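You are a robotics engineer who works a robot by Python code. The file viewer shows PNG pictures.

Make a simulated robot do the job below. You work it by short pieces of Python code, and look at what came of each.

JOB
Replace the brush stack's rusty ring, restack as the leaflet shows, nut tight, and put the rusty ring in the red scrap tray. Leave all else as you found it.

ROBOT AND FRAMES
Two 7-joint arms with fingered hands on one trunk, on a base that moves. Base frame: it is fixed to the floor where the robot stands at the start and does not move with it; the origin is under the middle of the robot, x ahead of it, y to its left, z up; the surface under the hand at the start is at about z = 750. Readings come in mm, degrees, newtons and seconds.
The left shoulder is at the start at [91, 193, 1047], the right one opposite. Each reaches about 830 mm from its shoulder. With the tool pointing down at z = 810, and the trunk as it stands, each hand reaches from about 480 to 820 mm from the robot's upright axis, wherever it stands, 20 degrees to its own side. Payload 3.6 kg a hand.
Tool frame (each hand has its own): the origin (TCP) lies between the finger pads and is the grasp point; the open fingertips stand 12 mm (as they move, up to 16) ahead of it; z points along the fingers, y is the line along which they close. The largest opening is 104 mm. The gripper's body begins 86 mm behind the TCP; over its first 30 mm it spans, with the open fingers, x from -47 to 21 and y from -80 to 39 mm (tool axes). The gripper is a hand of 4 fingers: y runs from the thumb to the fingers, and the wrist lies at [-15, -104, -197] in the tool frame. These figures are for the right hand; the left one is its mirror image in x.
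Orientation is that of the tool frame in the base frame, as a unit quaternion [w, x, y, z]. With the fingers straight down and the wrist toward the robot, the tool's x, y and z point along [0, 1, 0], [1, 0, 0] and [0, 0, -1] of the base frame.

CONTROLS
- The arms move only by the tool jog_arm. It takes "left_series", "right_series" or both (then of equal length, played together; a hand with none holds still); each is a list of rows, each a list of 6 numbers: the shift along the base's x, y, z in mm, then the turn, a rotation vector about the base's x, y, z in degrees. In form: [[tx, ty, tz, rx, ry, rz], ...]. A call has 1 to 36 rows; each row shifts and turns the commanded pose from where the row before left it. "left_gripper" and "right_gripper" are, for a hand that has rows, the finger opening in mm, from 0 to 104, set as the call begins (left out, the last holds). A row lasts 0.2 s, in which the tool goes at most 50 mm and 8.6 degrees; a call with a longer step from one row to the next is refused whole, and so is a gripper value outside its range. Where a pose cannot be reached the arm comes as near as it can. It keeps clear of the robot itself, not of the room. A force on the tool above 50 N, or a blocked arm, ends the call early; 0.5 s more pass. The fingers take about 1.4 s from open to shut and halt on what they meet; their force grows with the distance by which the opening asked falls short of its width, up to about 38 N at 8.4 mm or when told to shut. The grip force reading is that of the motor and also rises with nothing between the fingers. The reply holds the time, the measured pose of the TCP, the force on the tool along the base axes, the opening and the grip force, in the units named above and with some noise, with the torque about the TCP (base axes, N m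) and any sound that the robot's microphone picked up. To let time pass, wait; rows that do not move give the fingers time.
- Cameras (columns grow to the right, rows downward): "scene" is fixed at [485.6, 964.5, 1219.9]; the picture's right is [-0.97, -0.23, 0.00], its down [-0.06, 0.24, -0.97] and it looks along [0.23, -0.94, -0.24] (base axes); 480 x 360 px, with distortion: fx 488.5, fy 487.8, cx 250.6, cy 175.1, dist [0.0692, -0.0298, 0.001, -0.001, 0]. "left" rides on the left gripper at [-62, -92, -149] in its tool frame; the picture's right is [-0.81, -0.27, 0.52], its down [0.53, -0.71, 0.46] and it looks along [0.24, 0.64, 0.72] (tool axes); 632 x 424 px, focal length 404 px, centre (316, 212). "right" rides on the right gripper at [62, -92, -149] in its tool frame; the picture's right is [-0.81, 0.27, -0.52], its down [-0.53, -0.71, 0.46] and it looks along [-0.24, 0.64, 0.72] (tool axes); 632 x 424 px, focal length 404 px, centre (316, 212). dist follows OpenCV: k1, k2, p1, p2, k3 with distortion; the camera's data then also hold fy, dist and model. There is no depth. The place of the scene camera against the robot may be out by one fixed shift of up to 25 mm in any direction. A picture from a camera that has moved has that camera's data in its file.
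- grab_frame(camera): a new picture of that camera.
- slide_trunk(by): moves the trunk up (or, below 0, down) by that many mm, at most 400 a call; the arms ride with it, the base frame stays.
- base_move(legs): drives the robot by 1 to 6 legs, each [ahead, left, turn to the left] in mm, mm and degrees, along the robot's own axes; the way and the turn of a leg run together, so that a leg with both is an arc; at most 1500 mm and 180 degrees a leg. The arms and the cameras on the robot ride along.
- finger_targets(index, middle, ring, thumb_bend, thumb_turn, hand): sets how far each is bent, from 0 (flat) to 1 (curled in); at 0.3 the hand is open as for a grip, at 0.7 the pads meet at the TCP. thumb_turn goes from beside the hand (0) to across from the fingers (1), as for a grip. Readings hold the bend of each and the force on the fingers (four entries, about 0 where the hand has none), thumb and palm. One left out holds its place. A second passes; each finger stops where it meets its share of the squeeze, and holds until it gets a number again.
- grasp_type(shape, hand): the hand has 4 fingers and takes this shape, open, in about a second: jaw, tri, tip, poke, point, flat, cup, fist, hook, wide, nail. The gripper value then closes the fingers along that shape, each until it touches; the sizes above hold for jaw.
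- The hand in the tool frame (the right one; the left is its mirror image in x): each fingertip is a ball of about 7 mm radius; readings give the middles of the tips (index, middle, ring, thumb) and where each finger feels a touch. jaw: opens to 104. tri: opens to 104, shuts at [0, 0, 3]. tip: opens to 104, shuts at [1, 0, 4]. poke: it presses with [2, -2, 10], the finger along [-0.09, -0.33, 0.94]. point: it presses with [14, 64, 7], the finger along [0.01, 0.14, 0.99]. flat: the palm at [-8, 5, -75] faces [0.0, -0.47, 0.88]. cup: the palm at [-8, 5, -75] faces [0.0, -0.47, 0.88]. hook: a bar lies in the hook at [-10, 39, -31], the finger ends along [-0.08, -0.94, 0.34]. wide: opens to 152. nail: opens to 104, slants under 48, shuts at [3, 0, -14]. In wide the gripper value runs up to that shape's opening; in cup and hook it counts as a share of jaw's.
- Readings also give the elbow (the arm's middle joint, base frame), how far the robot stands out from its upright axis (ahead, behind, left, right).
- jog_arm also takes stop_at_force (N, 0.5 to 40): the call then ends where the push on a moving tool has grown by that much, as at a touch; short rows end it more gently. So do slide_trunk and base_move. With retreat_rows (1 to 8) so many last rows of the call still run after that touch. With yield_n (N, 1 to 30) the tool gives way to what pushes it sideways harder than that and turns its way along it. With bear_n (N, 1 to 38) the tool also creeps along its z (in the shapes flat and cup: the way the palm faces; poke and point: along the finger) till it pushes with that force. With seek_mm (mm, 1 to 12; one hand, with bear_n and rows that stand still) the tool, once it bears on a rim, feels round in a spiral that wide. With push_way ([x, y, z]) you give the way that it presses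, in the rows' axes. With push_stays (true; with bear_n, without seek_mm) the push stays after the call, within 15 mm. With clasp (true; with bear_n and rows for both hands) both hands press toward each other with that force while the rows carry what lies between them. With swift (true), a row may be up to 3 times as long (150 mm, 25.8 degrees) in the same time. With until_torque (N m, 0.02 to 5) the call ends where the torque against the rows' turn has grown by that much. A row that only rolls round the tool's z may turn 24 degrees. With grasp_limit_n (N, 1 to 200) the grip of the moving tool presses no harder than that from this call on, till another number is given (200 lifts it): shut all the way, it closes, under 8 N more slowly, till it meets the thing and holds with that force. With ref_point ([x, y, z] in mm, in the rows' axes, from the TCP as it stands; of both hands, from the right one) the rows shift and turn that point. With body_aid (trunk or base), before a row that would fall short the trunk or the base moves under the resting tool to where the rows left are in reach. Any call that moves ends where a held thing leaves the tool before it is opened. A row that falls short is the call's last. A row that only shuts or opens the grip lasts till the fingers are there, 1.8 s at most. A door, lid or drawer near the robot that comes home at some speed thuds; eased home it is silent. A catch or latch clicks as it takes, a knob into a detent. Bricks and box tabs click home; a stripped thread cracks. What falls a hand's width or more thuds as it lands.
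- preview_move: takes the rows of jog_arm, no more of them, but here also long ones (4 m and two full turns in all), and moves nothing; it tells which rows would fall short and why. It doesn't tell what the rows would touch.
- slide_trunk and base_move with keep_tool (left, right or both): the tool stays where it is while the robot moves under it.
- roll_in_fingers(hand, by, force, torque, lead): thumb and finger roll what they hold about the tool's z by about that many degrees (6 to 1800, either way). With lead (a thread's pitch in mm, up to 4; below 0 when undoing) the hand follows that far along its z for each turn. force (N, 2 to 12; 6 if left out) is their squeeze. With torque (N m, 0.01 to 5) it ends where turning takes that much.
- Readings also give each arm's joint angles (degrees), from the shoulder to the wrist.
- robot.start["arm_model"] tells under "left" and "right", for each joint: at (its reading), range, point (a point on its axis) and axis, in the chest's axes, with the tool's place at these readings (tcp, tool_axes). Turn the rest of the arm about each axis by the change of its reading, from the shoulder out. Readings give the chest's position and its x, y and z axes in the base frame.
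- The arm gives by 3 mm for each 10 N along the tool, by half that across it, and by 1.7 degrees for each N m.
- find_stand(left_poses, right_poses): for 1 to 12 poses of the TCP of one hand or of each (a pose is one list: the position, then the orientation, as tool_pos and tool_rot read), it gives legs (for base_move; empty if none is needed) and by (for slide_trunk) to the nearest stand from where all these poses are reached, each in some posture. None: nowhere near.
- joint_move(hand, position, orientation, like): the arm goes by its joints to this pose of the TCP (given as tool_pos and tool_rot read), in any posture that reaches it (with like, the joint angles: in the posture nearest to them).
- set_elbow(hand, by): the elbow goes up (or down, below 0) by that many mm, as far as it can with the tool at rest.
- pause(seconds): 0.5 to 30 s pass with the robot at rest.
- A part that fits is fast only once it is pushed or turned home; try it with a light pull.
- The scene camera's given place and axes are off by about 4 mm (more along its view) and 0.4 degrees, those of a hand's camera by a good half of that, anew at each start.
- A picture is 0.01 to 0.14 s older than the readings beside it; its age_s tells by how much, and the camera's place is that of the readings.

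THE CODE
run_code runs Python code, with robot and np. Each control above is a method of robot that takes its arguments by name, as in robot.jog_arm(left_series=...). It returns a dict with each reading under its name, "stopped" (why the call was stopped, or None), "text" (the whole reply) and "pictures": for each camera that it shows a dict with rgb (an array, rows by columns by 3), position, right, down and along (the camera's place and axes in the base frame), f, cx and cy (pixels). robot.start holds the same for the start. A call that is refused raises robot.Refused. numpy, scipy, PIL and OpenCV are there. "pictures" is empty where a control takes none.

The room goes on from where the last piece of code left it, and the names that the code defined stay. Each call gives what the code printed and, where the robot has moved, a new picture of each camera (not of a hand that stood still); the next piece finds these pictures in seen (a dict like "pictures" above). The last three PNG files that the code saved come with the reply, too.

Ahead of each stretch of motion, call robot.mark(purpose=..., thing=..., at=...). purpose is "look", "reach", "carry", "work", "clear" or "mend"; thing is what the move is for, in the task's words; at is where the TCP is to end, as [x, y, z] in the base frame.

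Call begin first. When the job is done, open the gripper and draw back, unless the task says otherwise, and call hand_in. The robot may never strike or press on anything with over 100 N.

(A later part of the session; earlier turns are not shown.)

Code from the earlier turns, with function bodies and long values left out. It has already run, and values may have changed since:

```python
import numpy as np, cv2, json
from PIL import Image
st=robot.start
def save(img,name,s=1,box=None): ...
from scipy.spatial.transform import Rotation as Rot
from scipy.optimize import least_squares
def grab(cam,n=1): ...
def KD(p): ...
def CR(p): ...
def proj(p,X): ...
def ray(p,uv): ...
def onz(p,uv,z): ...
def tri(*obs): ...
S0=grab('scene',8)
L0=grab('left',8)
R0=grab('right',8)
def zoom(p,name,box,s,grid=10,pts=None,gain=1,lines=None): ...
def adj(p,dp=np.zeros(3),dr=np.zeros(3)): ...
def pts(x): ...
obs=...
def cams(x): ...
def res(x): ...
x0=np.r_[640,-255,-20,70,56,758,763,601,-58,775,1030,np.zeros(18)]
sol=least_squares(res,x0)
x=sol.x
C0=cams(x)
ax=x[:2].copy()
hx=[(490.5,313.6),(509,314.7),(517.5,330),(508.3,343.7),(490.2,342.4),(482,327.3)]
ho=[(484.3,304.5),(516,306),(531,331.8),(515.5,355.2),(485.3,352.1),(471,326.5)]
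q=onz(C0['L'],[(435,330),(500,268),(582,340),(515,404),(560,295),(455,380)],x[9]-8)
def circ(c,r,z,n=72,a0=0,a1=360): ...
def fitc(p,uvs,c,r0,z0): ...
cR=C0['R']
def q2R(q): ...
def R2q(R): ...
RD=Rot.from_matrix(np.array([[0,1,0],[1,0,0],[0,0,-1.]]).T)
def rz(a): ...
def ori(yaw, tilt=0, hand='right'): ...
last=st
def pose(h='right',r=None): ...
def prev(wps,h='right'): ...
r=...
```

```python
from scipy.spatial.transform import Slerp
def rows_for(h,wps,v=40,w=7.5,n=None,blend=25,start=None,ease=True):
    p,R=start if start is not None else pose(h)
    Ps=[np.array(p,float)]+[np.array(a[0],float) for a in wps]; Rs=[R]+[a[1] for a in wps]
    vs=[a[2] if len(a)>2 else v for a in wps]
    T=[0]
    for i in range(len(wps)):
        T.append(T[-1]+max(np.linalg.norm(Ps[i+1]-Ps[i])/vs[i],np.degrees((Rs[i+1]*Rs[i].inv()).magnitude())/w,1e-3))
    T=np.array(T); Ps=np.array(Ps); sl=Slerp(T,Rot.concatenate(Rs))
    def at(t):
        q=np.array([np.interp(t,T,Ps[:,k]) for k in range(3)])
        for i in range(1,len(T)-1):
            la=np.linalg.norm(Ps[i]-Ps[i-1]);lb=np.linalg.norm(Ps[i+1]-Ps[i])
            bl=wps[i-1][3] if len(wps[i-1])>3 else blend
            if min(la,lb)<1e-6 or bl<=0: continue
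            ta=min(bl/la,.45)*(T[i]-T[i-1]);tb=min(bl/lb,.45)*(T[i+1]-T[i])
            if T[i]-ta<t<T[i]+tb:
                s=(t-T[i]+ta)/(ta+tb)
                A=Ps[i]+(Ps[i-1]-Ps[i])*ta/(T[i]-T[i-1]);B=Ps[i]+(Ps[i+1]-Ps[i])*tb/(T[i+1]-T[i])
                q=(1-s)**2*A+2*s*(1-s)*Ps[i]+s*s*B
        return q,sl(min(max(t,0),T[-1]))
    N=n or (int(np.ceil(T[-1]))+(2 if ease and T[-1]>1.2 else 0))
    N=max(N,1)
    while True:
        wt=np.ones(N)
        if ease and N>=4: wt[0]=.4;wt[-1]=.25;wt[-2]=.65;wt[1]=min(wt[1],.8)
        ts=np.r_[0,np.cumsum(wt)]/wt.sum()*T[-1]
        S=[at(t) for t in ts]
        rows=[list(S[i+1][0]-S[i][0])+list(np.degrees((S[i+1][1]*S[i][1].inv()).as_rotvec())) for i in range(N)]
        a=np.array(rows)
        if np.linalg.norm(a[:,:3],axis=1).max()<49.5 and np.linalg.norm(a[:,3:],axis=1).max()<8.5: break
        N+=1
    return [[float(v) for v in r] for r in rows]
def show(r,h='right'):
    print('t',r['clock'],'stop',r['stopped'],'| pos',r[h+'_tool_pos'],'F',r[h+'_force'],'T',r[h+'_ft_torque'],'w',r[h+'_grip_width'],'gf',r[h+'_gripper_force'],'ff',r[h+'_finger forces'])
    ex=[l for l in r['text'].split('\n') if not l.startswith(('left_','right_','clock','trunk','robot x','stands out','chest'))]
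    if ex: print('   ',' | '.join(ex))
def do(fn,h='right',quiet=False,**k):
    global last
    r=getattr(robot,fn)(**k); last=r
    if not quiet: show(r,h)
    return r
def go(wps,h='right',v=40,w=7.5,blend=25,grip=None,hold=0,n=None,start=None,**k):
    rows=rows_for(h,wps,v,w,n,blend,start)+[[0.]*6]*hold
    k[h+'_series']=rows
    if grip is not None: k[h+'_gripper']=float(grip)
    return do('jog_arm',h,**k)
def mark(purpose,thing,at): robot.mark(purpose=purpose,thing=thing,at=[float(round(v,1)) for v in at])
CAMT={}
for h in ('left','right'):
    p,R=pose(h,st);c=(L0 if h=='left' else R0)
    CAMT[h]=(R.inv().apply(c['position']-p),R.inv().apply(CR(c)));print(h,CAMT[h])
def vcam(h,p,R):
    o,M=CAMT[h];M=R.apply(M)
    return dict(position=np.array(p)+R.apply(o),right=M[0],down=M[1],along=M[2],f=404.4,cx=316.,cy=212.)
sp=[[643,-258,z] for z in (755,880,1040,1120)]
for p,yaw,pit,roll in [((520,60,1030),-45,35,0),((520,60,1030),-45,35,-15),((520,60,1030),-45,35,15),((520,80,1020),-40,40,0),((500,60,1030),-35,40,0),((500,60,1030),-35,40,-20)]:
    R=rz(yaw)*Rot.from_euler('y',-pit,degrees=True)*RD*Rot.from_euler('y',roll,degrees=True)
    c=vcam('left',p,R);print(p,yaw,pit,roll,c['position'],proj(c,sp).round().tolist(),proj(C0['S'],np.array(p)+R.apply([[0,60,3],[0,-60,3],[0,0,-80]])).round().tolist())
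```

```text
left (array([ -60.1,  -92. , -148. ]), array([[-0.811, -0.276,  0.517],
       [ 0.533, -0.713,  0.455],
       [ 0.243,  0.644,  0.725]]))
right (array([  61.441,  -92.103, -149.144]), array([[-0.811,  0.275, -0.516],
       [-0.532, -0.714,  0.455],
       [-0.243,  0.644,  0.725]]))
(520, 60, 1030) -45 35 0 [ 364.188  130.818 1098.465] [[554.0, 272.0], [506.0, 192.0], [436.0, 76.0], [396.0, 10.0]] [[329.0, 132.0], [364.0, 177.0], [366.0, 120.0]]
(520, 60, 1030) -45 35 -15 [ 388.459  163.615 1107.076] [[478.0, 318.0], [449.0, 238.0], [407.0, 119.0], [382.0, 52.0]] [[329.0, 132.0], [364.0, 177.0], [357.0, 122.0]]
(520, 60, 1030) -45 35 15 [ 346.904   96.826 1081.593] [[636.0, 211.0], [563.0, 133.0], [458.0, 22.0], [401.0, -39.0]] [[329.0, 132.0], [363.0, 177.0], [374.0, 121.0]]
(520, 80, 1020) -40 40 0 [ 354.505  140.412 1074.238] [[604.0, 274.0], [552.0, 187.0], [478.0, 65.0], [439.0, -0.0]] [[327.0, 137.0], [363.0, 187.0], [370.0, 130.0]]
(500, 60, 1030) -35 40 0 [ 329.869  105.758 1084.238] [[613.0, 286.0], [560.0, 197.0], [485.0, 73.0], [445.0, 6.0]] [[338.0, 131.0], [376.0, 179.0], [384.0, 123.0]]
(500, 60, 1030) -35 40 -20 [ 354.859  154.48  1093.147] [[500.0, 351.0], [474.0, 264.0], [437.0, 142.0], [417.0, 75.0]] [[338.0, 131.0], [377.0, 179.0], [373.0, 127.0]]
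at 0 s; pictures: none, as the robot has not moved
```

```python
ps=np.array([robot.grab_frame(camera='right')['pictures']['right']['position'] for _ in range(6)]);print(ps.std(0))
RL=rz(-45)*Rot.from_euler('y',-35,degrees=True)*RD*Rot.from_euler('y',-15,degrees=True)
PL=np.array([515,50,1030.])
r=prev([(PL,RL)],'left')
if 'every row is in reach' in r['text']:
    mark('reach','nut',[643,-258,1085])
    r=do('grasp_type',shape='tip',hand='right');print(r['right_fingertips'],r['right_bend'])
    a=rows_for('right',[([520,-310,1110],ori(5)),([643,-258,1085],ori(10))],n=12,blend=80)
    b=rows_for('left',[(PL,RL)],n=len(a))
    if len(b)>len(a): a=rows_for('right',[([520,-310,1110],ori(5)),([643,-258,1085],ori(10))],n=len(b),blend=80)
    r=do('jog_arm',right_series=a,left_series=b,right_gripper=62.);print(r['text'])
```

```text
[0. 0. 0.]
every row is in reach
left fingertips at the last pose, as now bent (base frame): [[545.0, 12.0, 1062.0], [559.0, 21.0, 1058.0], [572.0, 32.0, 1058.0], [482.0, 84.0, 994.0]]
t 0.9 stop None | pos [365.4, -362.6, 1095.0] F [-0.6, -0.1, 0.1] T [0.0, 0.01, -0.01] w 103.3 gf 0.0 ff [0.0, 0.0, 0.1, 0.0, 0.1, 0.0]
[[0.6, 57.4, 2.7], [-9.2, -3.5, -42.8], [-25.7, -6.5, -50.2], [0.3, -58.7, 2.6]] [0.31, 0.9, 0.92, 0.3, 0.97]
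t 3.8 stop None | pos [642.4, -257.3, 1085.0] F [0.2, -0.5, -0.5] T [0.0, 0.03, 0.01] w 61.1 gf 0.1 ff [0.1, 0.0, 0.1, 0.1, 0.0, 0.0]
    left joints allow a turn about the tool's z of: [180.0, -150.0] | right joints allow a turn about the tool's z of: [50.0, -50.0]
clock: 3.8
left_tool_pos: [515.5, 53.1, 1030.1]
left_tool_rot: [0.321, 0.889, 0.327, -0.002]
left_force: [0.7, -0.2, 0.0]
left_ft_torque: [-0.01, 0.02, 0.04]
left_grip_width: 103.8
left_gripper_force: 0.0
left_shape: jaw
left_bend: [0.3, 0.3, 0.3, 0.3, 0.97]
left_finger forces: [0.0, 0.0, 0.0, 0.1, 0.0, 0.1]
left_fingertips: [[-6.2, 58.4, 3.2], [11.0, 59.2, 4.8], [27.9, 60.3, -0.1], [1.0, -59.3, 2.6]]
left_joint angles: [87.8, 43.0, -24.2, 121.4, 80.3, -61.6, 14.4]
left_elbow: [295.1, 393.8, 924.8]
right_tool_pos: [642.4, -257.3, 1085.0]
right_tool_rot: [-0.002, 0.642, 0.767, -0.001]
right_force: [0.2, -0.5, -0.5]
right_ft_torque: [0.0, 0.03, 0.01]
right_grip_width: 61.1
right_gripper_force: 0.1
right_shape: tip
right_bend: [0.46, 0.93, 0.95, 0.46, 1.0]
right_finger forces: [0.1, 0.0, 0.1, 0.1, 0.0, 0.0]
right_fingertips: [[-0.4, 38.0, 4.4], [-9.3, -3.0, -46.7], [-24.9, -7.2, -54.8], [-0.2, -39.2, 2.8]]
right_joint angles: [-4.9, 140.8, 49.4, 72.2, 118.0, -61.3, 13.1]
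right_elbow: [272.3, -373.3, 1229.0]
left joints allow a turn about the tool's z of: [180.0, -150.0]
right joints allow a turn about the tool's z of: [50.0, -50.0]
trunk travel left (down, up): [-275.0, 261.0]
robot x, y, heading: [1.9, 3.3, -0.1]
stands out: [698.0, 288.0, 474.0, 448.0]
chest position: [74.0, -0.2, 1058.5]
chest axes: [[0.8143, 0.0, -0.5804], [0.0, 1.0, 0.0001], [0.5804, -0.0001, 0.8143]]
at 4 s; pictures: scene, right, left
```

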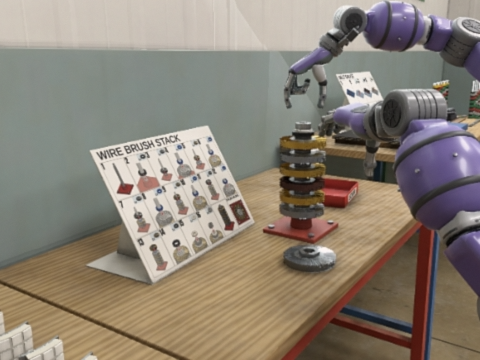

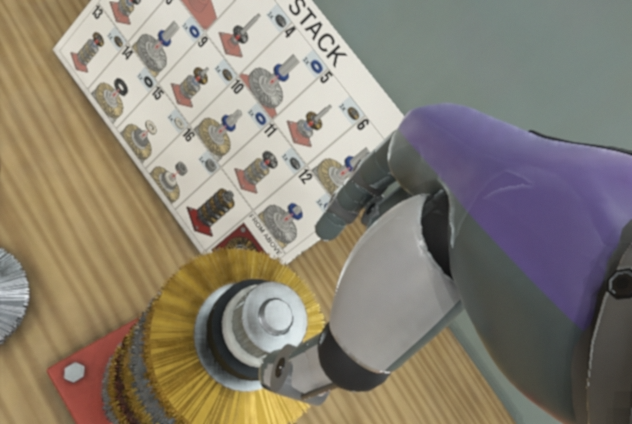

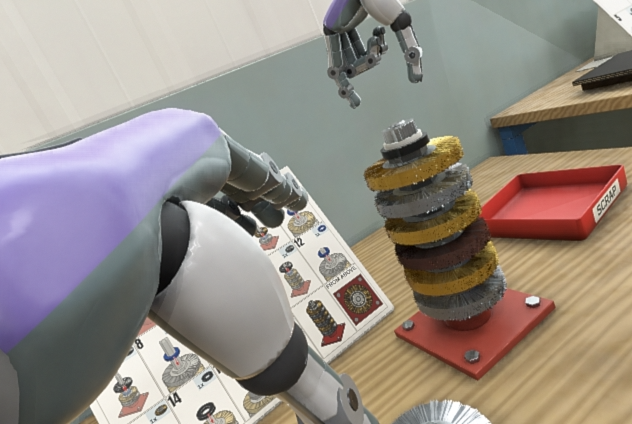

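```python
S1=grab('scene',8);L1=grab('left',8);R1=grab('right',8)
for h,c in (('left',L1),('right',R1)):
    p,R=pose(h);print(h,R.inv().apply(c['position']-p),R.inv().apply(CR(c)))
zoom(R1,'r.png',(180,255,340,415),7)
zoom(L1,'l.png',(310,0,570,390),3.2,grid=20,gain=1.2)
H=cv2.getPerspectiveTransform(np.float32([(53,50),(205,262),(402,110),(215,-105)]),np.float32([(60,800),(1340,800),(1340,30),(60,30)]))
Image.fromarray(np.clip(cv2.warpPerspective(R1['rgb'].astype(np.float32),H,(1400,850),flags=cv2.INTER_CUBIC),0,255).astype(np.uint8)).save('s.png')
```

```text
left [ -63.329  -90.992 -148.346] [[-0.81  -0.275  0.518]
 [ 0.533 -0.713  0.456]
 [ 0.244  0.645  0.724]]
right [  62.248  -91.011 -148.717] [[-0.81   0.275 -0.518]
 [-0.533 -0.713  0.455]
 [-0.244  0.645  0.725]]
at 4 s; pictures: r.png, l.png, s.png
```

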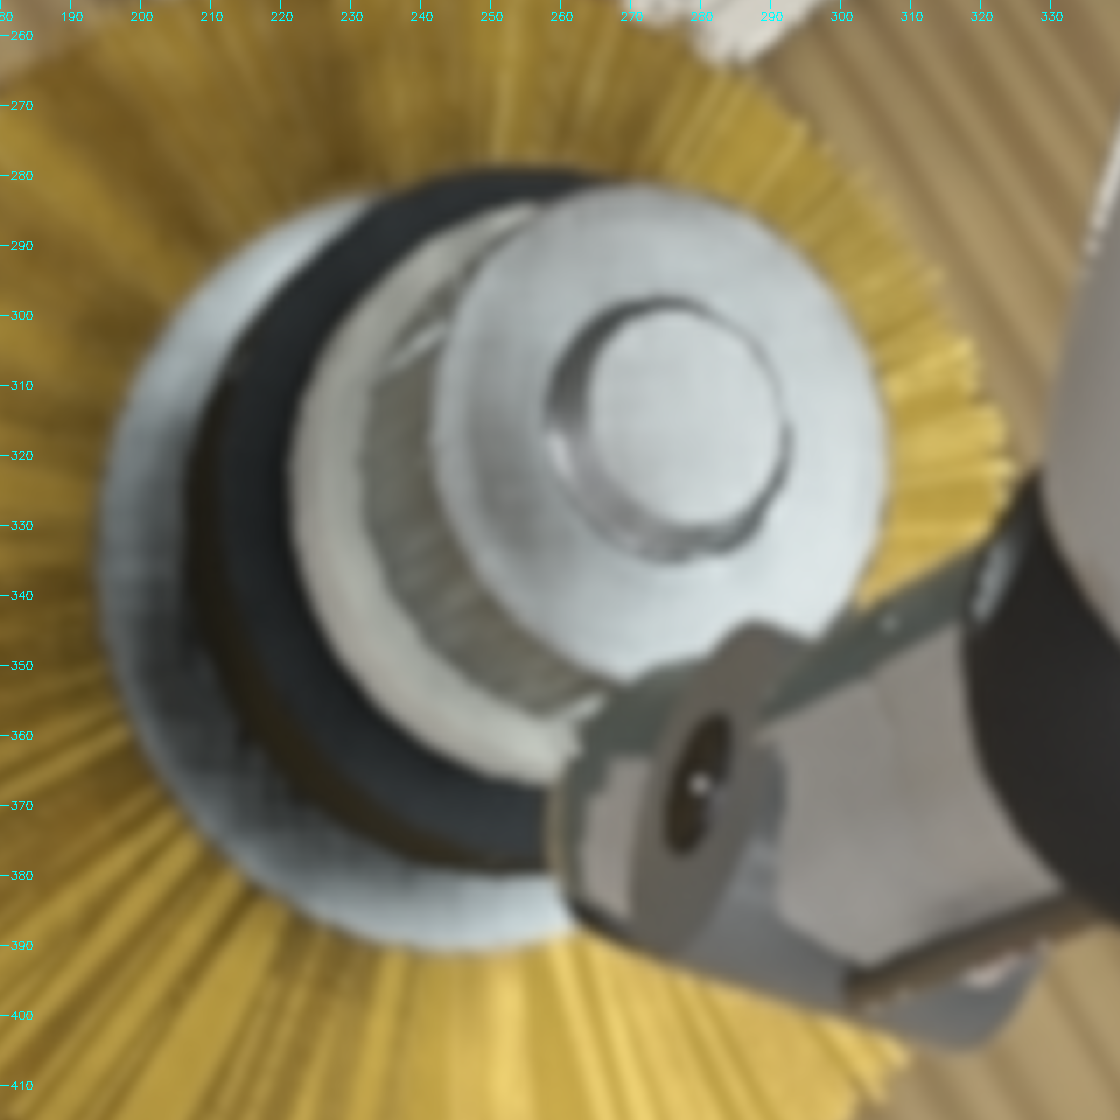

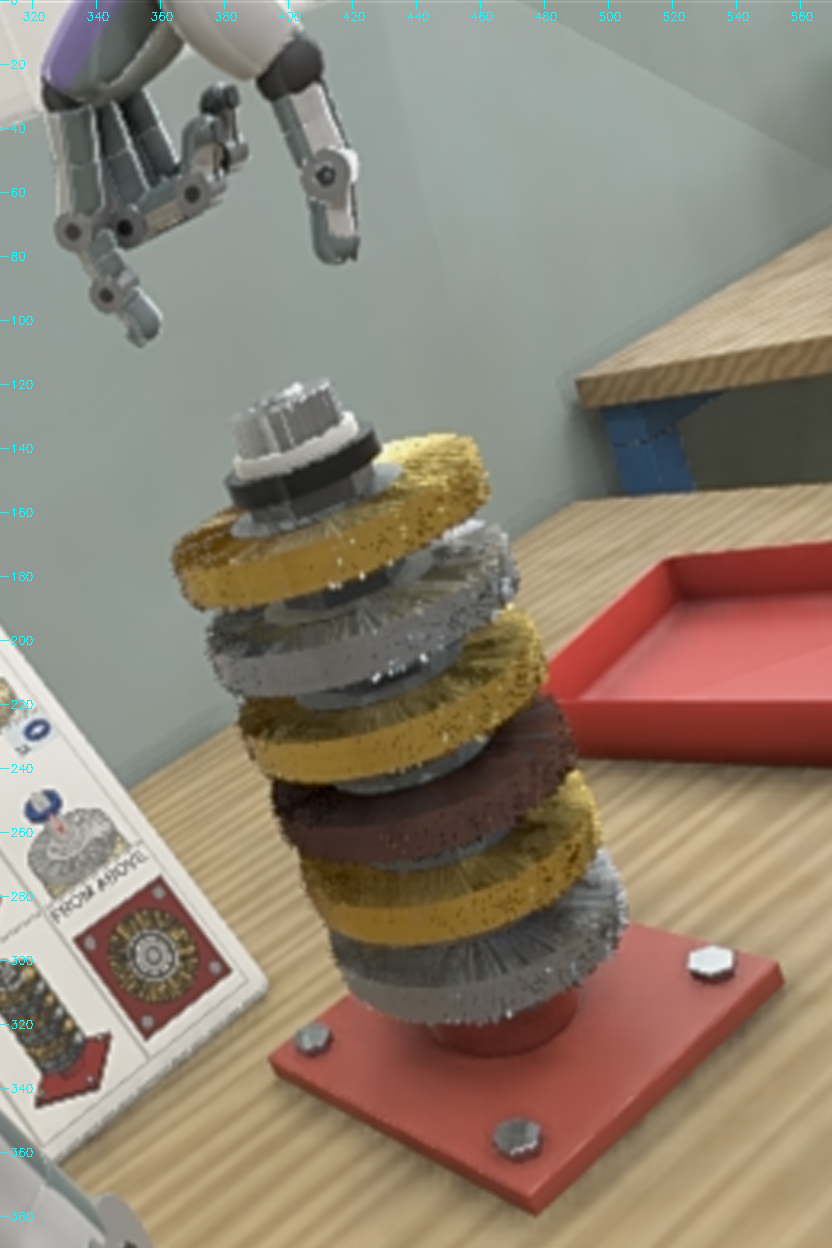

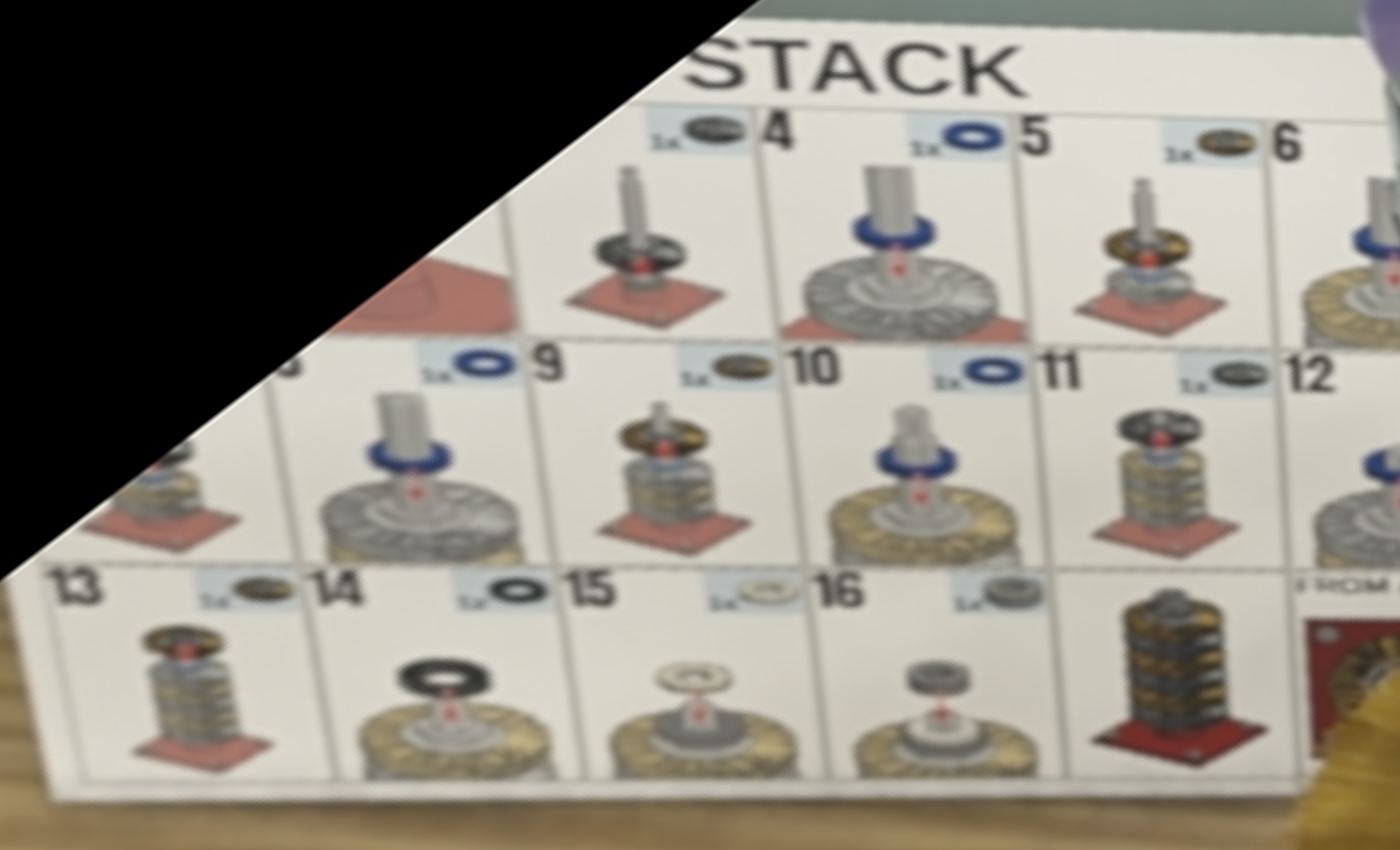

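```python
zoom(L1,'l.png',(380,280,570,390),7)
zoom(L1,'r.png',(330,50,470,190),8)
zoom(S1,'s.png',(270,80,340,160),12,grid=5)
```

```text
at 4 s; pictures: l.png, r.png, s.png
```

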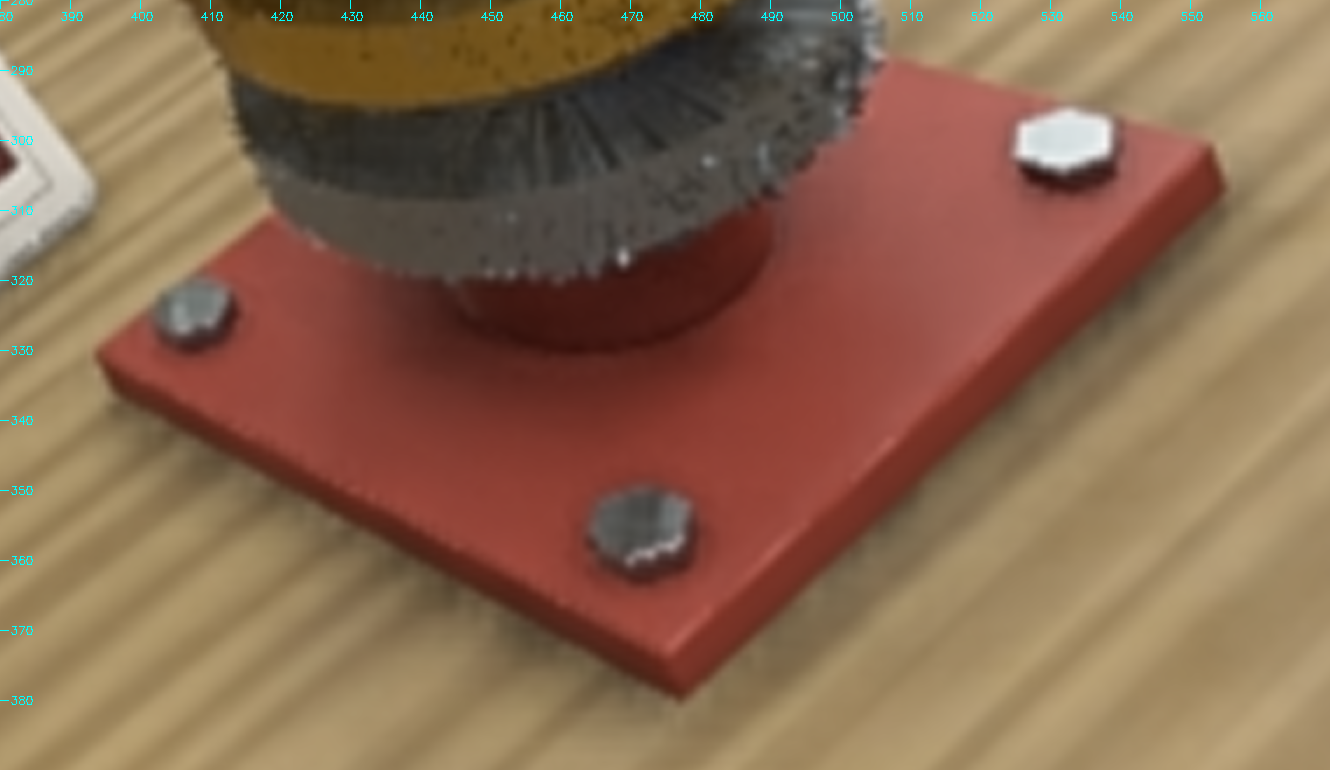

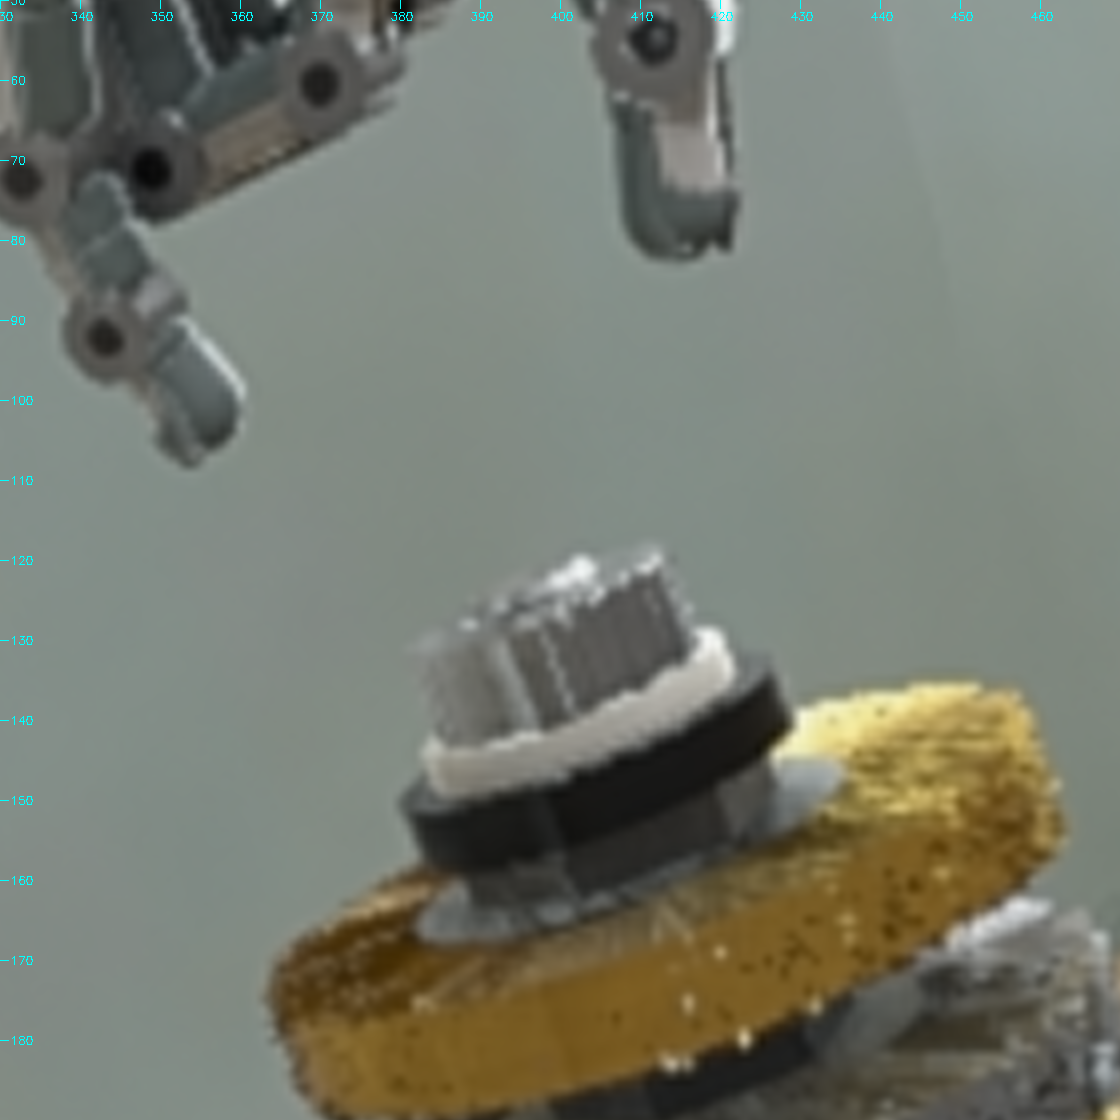

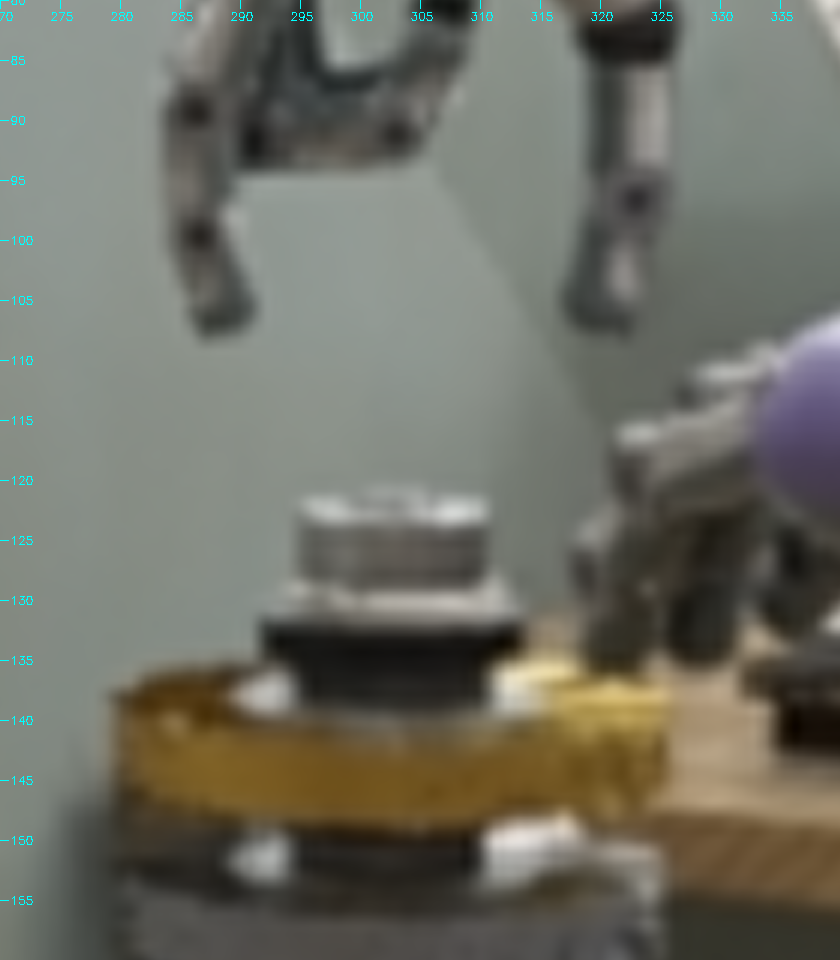

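```python
zoom(R1,'r.png',(30,340,120,410),8)
zoom(R1,'l.png',(40,20,260,280),4)
```

```text
at 4 s; pictures: r.png, l.png
```

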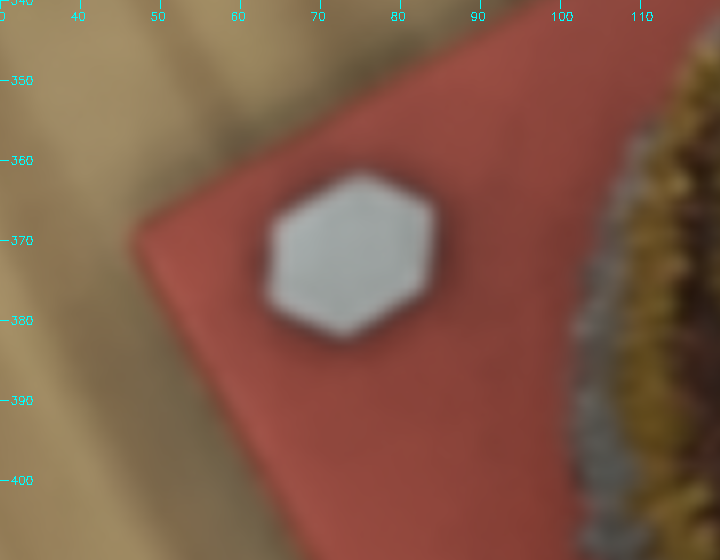

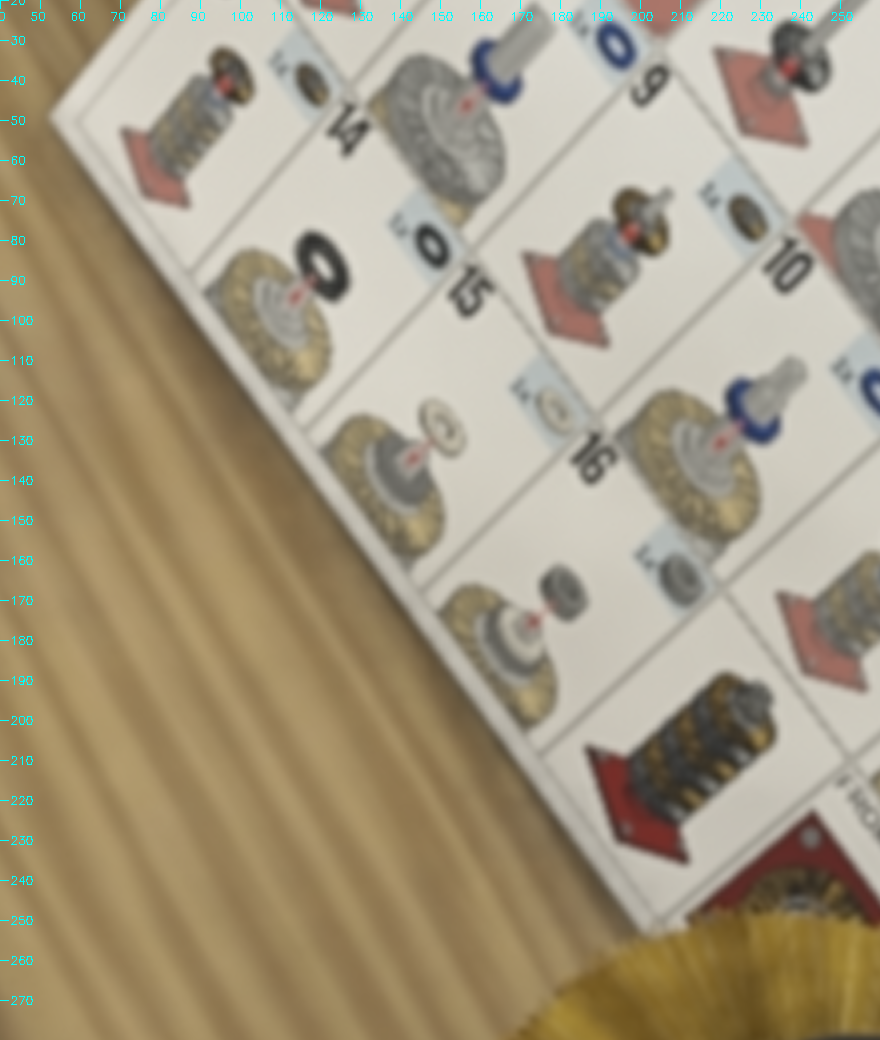

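```python
r1=last
def tips(r,h='right'):
    p,R=pose(h,r); return p+R.apply(np.array(r[h+'_fingertips']))
def madj(c,m):
    # mount error in camera axes
    M=CR(c); return adj(c,M.T@m[:3],M.T@m[3:])
obs={'L0':{'cA':(619.5,274.5),'cB':(566,138),'bB':(589.2,141),'new':(499.7,329)},
     'R0':{'cA':(110.8,147.5),'cD':(185.7,230.3),'cC':(257.8,180.5),'bA':(130.6,147.5),'bD':(189,212.2),'bC':(246.2,175.3),'new':(30.8,89.1),'top':(276,5.5)},
     'L1':{'cA':(476.3,373.3),'cB':(393.6,330.3),'cD':(553.3,300.3),'bA':(471.5,354.8),'bB':(407.7,323.8),'bD':(532,300),'top':(397,124.9),'i1':(354.7,101),'t1':(413.3,76.8)},
     'R1':{'cA':(46.5,369.3),'bA':(73.9,371.7),'top':(274.3,317)},
     'S':{'cA':(313.2,239.7),'cB':(262.6,229),'cD':(337.8,223),'bA':(310.6,234),'bB':(270.7,225.2),'bD':(330,221),'new':(308.4,249.7),'top':(302.8,122.6),'i1':(288.6,105),'t1':(319.8,104.6)}}
def cams(x):
    c={'L0':madj(L0,x[11:17]),'L1':madj(L1,x[11:17]),'R0':madj(R0,x[17:23]),'R1':madj(R1,x[17:23]),'S':adj(S0,x[23:26],x[26:29])}
    for i,k in enumerate(('L0','L1','R0','R1')): c[k]=adj(c[k],x[29+6*i:32+6*i],x[32+6*i:35+6*i])
    return c
def res(x,pr=False):
    d=pts(x);c=cams(x);r=[];T=tips(r1);d['i1']=T[0]+x[53:56];d['t1']=T[3]+x[53:56]
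    for k in obs:
        for n,uv in obs[k].items():
            e=proj(c[k],d[n])[0]-uv
            if pr: print(k,n,e.round(1),end='; ')
            r+=list(e/(1 if n in('i1','t1') or (k,n)==('R0','top') else .4))
    r+=list(x[11:14]/1.5)+list(x[14:17]/.2)+list(x[17:20]/1.5)+list(x[20:23]/.2)+list(x[23:26]/15)+list(x[26:29]/.3)
    r+=list(x[29:53]/np.tile([.7,.7,.7,.05,.05,.05],4))+list(x[53:56]/.7)
    return np.array(r)
sol=least_squares(res,np.r_[x[:11],np.zeros(45)]);xb=sol.x;res(xb,True)
print();print(xb[:11],xb[11:17],xb[17:23],xb[23:29],xb[29:53].reshape(4,6),xb[53:],sep='\n')
print(np.sqrt(np.diag(np.linalg.inv(sol.jac.T@sol.jac)))[:11])
C=cams(xb);ax=xb[:2].copy()
print('nut top',fitc(C['R1'],[(242,316),(250,290),(272,281.5),(298,293),(306.5,318),(302,340),(252,344)],ax,18,1035))
print('nut bot',fitc(C['R1'],[(231.5,321),(234,335),(243,349),(256,357),(236,303)],ax,18,1020))
print('washer',fitc(C['R1'],[(221.3,323),(227,299),(240,288),(226,345),(240,361),(256,367)],ax,22,1018))
print('collar',fitc(C['R1'],[(206.3,331),(211,308),(212,355),(228,373),(250,380)],ax,25,1008))
print('disc',fitc(C['R1'],[(194,335),(200,308),(220,287),(201,366),(220,385),(246,391)],ax,32,1000))
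```

```text
L0 cA [ 0.6 -0.6]; L0 cB [-0.5  0.5]; L0 bB [-0.1  0.2]; L0 new [-0.1 -0. ]; R0 cA [-0.2 -1. ]; R0 cD [ 0.7 -0.1]; R0 cC [0.2 0.4]; R0 bA [-0.1  0.3]; R0 bD [-0.1  0.3]; R0 bC [-0.2 -0.1]; R0 new [0. 0.]; R0 top [-0.9  0.5]; L1 cA [-0.9  0.4]; L1 cB [0.5 0.1]; L1 cD [0.1 0.5]; L1 bA [ 0.2 -0.4]; L1 bB [-0.  -0.3]; L1 bD [ 0.  -0.2]; L1 top [ 0.2 -0.1]; L1 i1 [0.2 0.6]; L1 t1 [ 1.2 -1.3]; R1 cA [-0.  -0.2]; R1 bA [-0.2  0.3]; R1 top [0.1 0. ]; S cA [0.  0.3]; S cB [-0.2 -0.5]; S cD [0.1 0. ]; S bA [-0.2 -0. ]; S bB [0.2 0.1]; S bD [-0.1  0.1]; S new [ 0.1 -0. ]; S top [ 0.2 -0.1]; S i1 [-0.6  0.5]; S t1 [-0.7  0.2]; 
[ 642.747 -259.752  -20.125   73.903   57.687  760.99   768.227  597.932  -59.352  778.836 1037.55 ]
[ 1.891 -1.401  0.921 -0.082  0.194  0.249]
[-0.056  0.874 -2.125 -0.205 -0.17   0.196]
[-2.425  3.972 -9.829  0.068 -0.185 -0.045]
[[ 0.413 -0.143 -0.188  0.002 -0.     0.035]
 [-0.338 -0.091 -0.062  0.022 -0.02  -0.041]
 [ 0.117 -0.253  0.155 -0.008 -0.011 -0.012]
 [-0.594  0.171  0.089  0.015  0.027  0.001]]
[0.407 0.307 0.027]
[0.896 1.227 0.135 0.264 0.222 1.457 1.433 0.92  1.015 1.712 0.885]
nut top (array([  19.763, 1039.139]), array([-0.487,  0.088, -0.225,  0.794, -0.53 , -0.22 ,  0.579]))
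nut bot (array([  20.047, 1026.3  ]), array([ 0.071,  0.092, -0.003, -0.279,  0.119]))
washer (array([  24.399, 1022.355]), array([ 0.005,  0.643, -0.087,  0.28 , -0.071, -0.769]))
collar (array([  27.934, 1007.214]), array([-0.118,  0.247,  0.062,  0.031, -0.221]))
disc (array([ 32.846, 999.163]), array([-0.462, -0.114,  0.248,  0.426,  0.299, -0.396]))
at 4 s; pictures: none, as the robot has not moved
```

```python
mark('reach','nut',[642.9,-259.7,1034.5])
r=go([([642.9,-259.7,1060],ori(10)),([642.9,-259.7,1034.5],ori(10),15)],v=20,grip=54)
print(tips(r))
L2=grab('left',4);S2=grab('scene',4);R2=grab('right',4)
zoom(L2,'l.png',(330,70,470,190),7);zoom(S2,'s.png',(270,90,340,160),10,grid=5)
```

```text
t 5.1 stop None | pos [642.2, -259.5, 1033.4] F [0.3, 0.6, -0.7] T [-0.02, -0.02, 0.03] w 53.0 gf 0.2 ff [0.0, 0.0, 0.1, 0.0, 0.0, 0.0]
    right joints allow a turn about the tool's z of: [60.0, -60.0]
[[ 675.391 -254.752 1029.75 ]
 [ 640.622 -269.385 1080.049]
 [ 639.066 -285.506 1088.07 ]
 [ 607.26  -265.131 1031.039]]
at 5 s; pictures: scene, right, l.png, s.png
```

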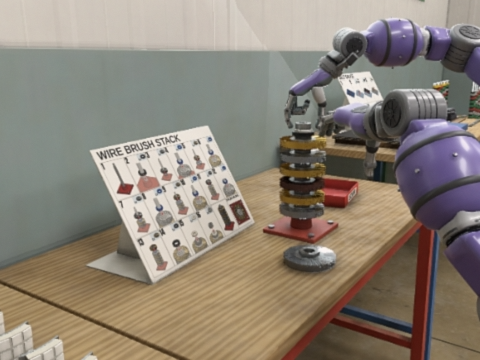

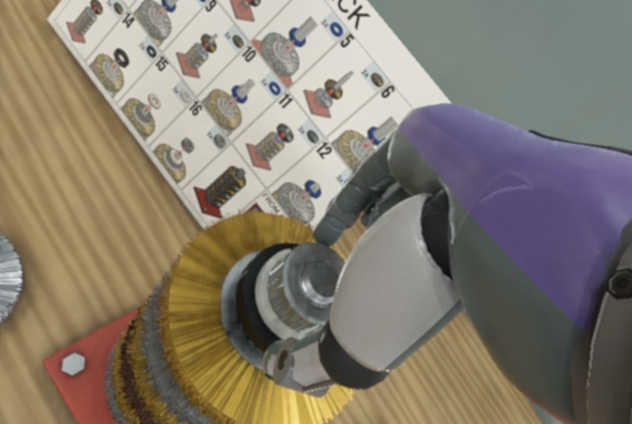

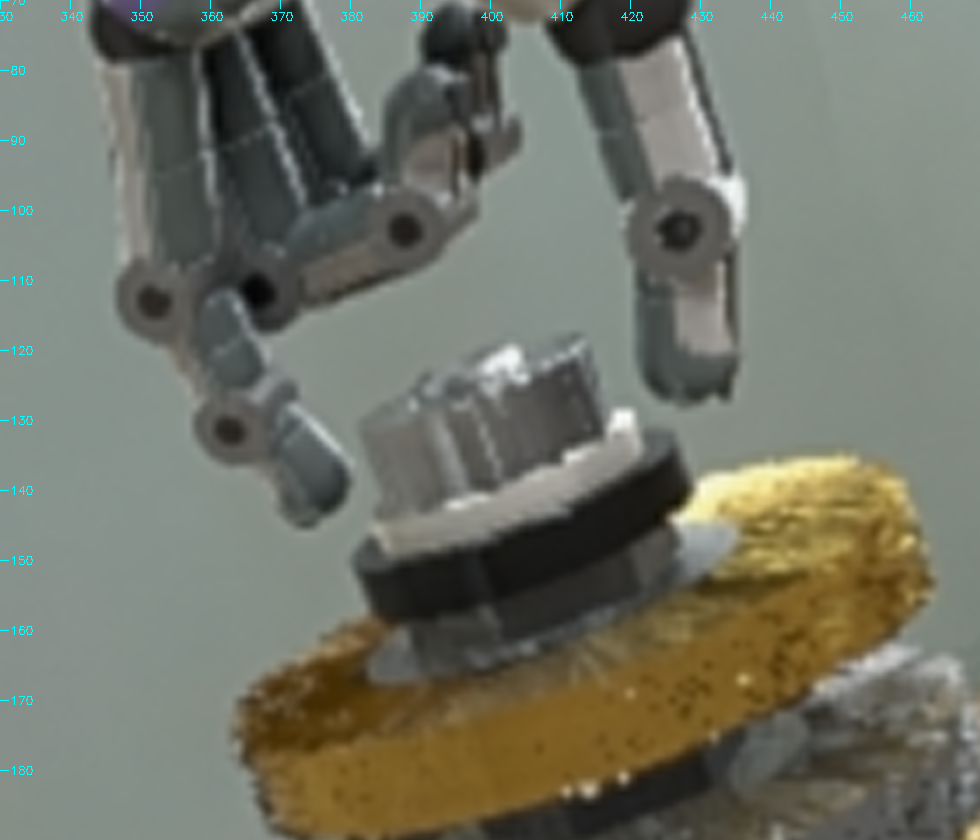

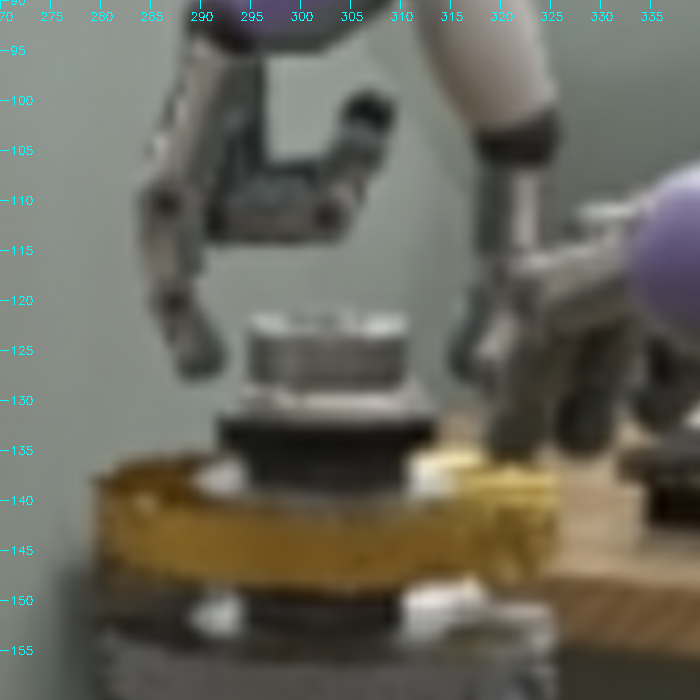

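```python
mark('work','nut',[642.7,-259.6,1033.5])
r=do('jog_arm',right_series=[[0.8,0,0,0,0,0]],right_gripper=0.,grasp_limit_n=30);print(r['text'])
```

```text
t 6.8 stop None | pos [643.7, -260.2, 1032.5] F [-0.7, 1.4, -0.4] T [0.0, -0.01, 0.0] w 35.2 gf 16.4 ff [12.7, 0.0, 0.0, 0.1, 13.0, 0.0]
    right joints allow a turn about the tool's z of: [60.0, -60.0]
clock: 6.8
left_tool_pos: [515.6, 53.2, 1030.2]
left_tool_rot: [0.321, 0.889, 0.328, -0.001]
left_force: [0.0, 0.1, -0.3]
left_ft_torque: [-0.01, -0.02, -0.01]
left_grip_width: 103.8
left_gripper_force: 0.1
left_shape: jaw
left_bend: [0.3, 0.3, 0.3, 0.3, 0.97]
left_finger forces: [0.0, 0.1, 0.1, 0.0, 0.0, 0.0]
left_fingertips: [[-6.2, 58.4, 3.2], [11.0, 59.2, 4.8], [27.9, 60.3, -0.1], [1.0, -59.3, 2.6]]
left_joint angles: [87.9, 43.0, -24.3, 121.4, 80.2, -61.7, 14.5]
left_elbow: [295.1, 396.5, 924.5]
right_tool_pos: [643.7, -260.2, 1032.5]
right_tool_rot: [0.0, 0.645, 0.765, 0.003]
right_force: [-0.7, 1.4, -0.4]
right_ft_torque: [0.0, -0.01, 0.0]
right_grip_width: 35.2
right_gripper_force: 16.4
right_shape: tip
right_bend: [0.56, 0.96, 0.98, 0.58, 1.0]
right_finger forces: [12.7, 0.0, 0.0, 0.1, 13.0, 0.0]
right_fingertips: [[0.2, 25.3, 4.1], [-8.0, -2.4, -53.2], [-24.9, -7.3, -59.9], [0.1, -23.1, 2.9]]
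right_touch: [[-0.8, 21.1, 3.3], -, -, [-0.9, -18.3, 3.0]]
right_joint angles: [-6.4, 137.4, 46.1, 80.1, 113.2, -53.8, 17.9]
right_elbow: [268.1, -389.4, 1215.9]
right joints allow a turn about the tool's z of: [60.0, -60.0]
trunk travel left (down, up): [-275.0, 261.0]
robot x, y, heading: [1.9, 3.3, -0.1]
stands out: [692.0, 288.0, 474.0, 465.0]
chest position: [74.0, -0.0, 1058.4]
chest axes: [[0.8143, 0.0, -0.5804], [-0.0001, 1.0, -0.0001], [0.5804, 0.0001, 0.8143]]
at 7 s; pictures: scene, right
```

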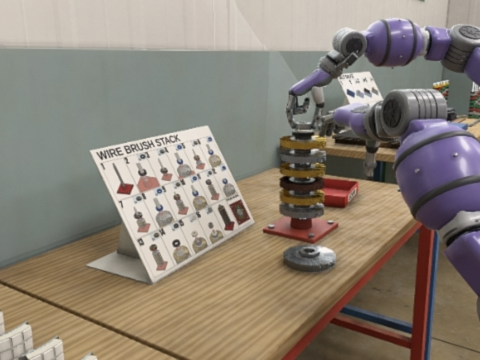

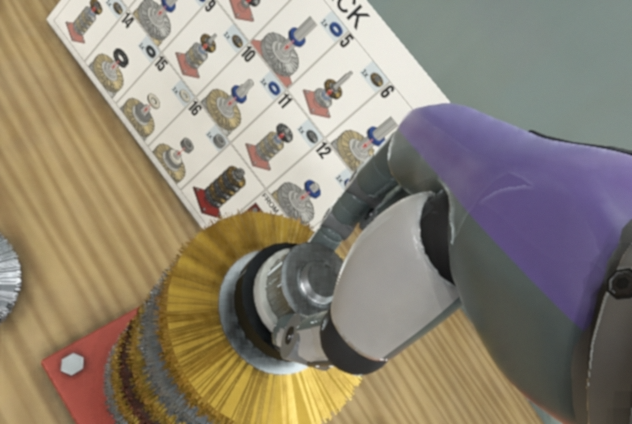

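```python
MR=xb[17:23].copy();ML=xb[11:17].copy()
def gR(n=3): return madj(grab('right',n),MR)
def gL(n=3):
    g=grab('left',n);q=dict(C['L1']);q['rgb']=g['rgb'];return q
def gS(n=4):
    g=grab('scene',n);q=dict(C['S']);q['rgb']=g['rgb'];return q
c=gR();p,R=pose();print(R.inv().apply(c['position']-p), R.inv().apply(np.r_[ax,1030]-p))
Ra=c;La=gL()
zoom(c,'r.png',(240,210,380,370),6,lines=[proj(c,circ(ax,19.7,1037.5)),proj(c,circ(ax,24,1022.5))])
r=do('jog_arm',right_series=[[0,0,0,0,0,2.]]*10,until_torque=0.35,right_gripper=0.);print(r['right_fingertips'],r.get('right_touch'),r['right_tool_rot'])
```

```text
[  62.953  -92.918 -150.687] [ 0.593 -0.875  2.498]
t 10.1 stop None | pos [643.0, -257.1, 1034.2] F [-5.2, 2.2, 0.8] T [-0.02, 0.01, -0.18] w 28.3 gf 29.6 ff [24.6, 0.0, 0.0, 0.1, 30.1, 0.0]
    right joints allow a turn about the tool's z of: [80.0, -40.0]
[[-0.1, 23.3, 2.4], [-9.4, -1.3, -59.3], [-25.7, -3.4, -66.5], [0.1, -23.1, 2.9]] [[-0.2, 20.1, 3.4], None, None, [-2.3, -17.5, 3.0]] [0.0, 0.503, 0.864, 0.002]
at 10 s; pictures: scene, right, r.png
```

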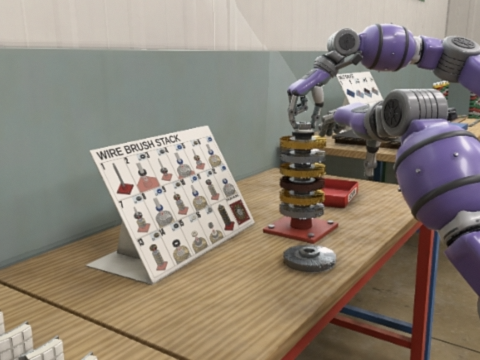

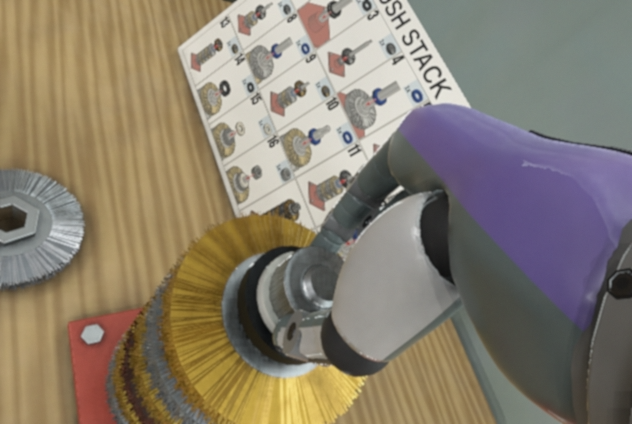

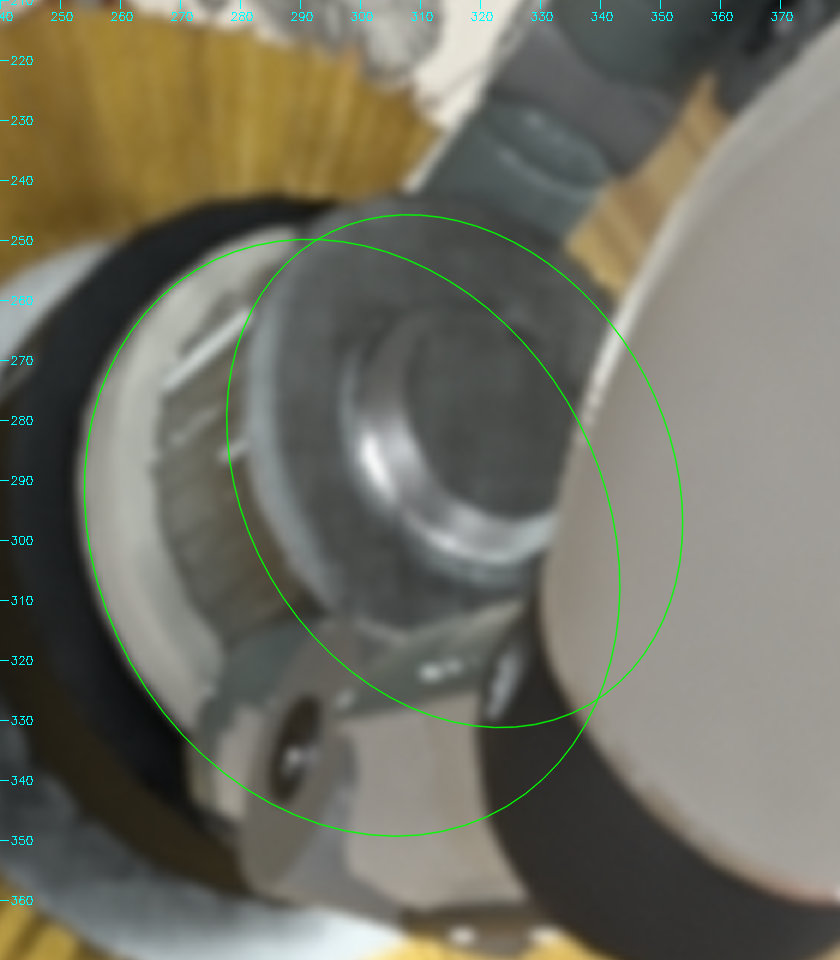

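```python
Rb=gR();Lb=gL()
r=do('jog_arm',right_series=[[0,0,0.03,0,0,5.]]*5,until_torque=0.35);print(r['right_fingertips'],r.get('right_touch'),r['right_tool_rot'])
Rc=gR();Lc=gL()
a=[zoom(c,'t.png',(250,220,360,350),4.5,grid=0,gain=1.3) for c in (Ra,Rb,Rc)]
Image.fromarray(np.hstack(a)).save('r.png')
a=[zoom(c,'t.png',(370,105,435,165),7.5,grid=0) for c in (La,Lb,Lc)]
Image.fromarray(np.hstack(a)).save('l.png')
import os;os.remove('t.png')
```

```text
t 11.5 stop None | pos [641.7, -261.2, 1035.3] F [-6.6, 1.8, 0.0] T [-0.05, 0.06, -0.32] w 28.3 gf 30.5 ff [24.4, 0.0, 0.1, 0.1, 30.6, 0.1]
    right joints allow a turn about the tool's z of: [110.0, -10.0]
[[-0.3, 22.6, 3.0], [-9.4, -1.3, -59.3], [-25.7, -3.4, -66.5], [1.8, -22.4, 2.6]] [[-1.2, 20.2, 2.8], None, None, [0.6, -19.3, 2.9]] [0.002, 0.304, 0.953, 0.005]
at 11 s; pictures: scene, right, r.png, l.png
```

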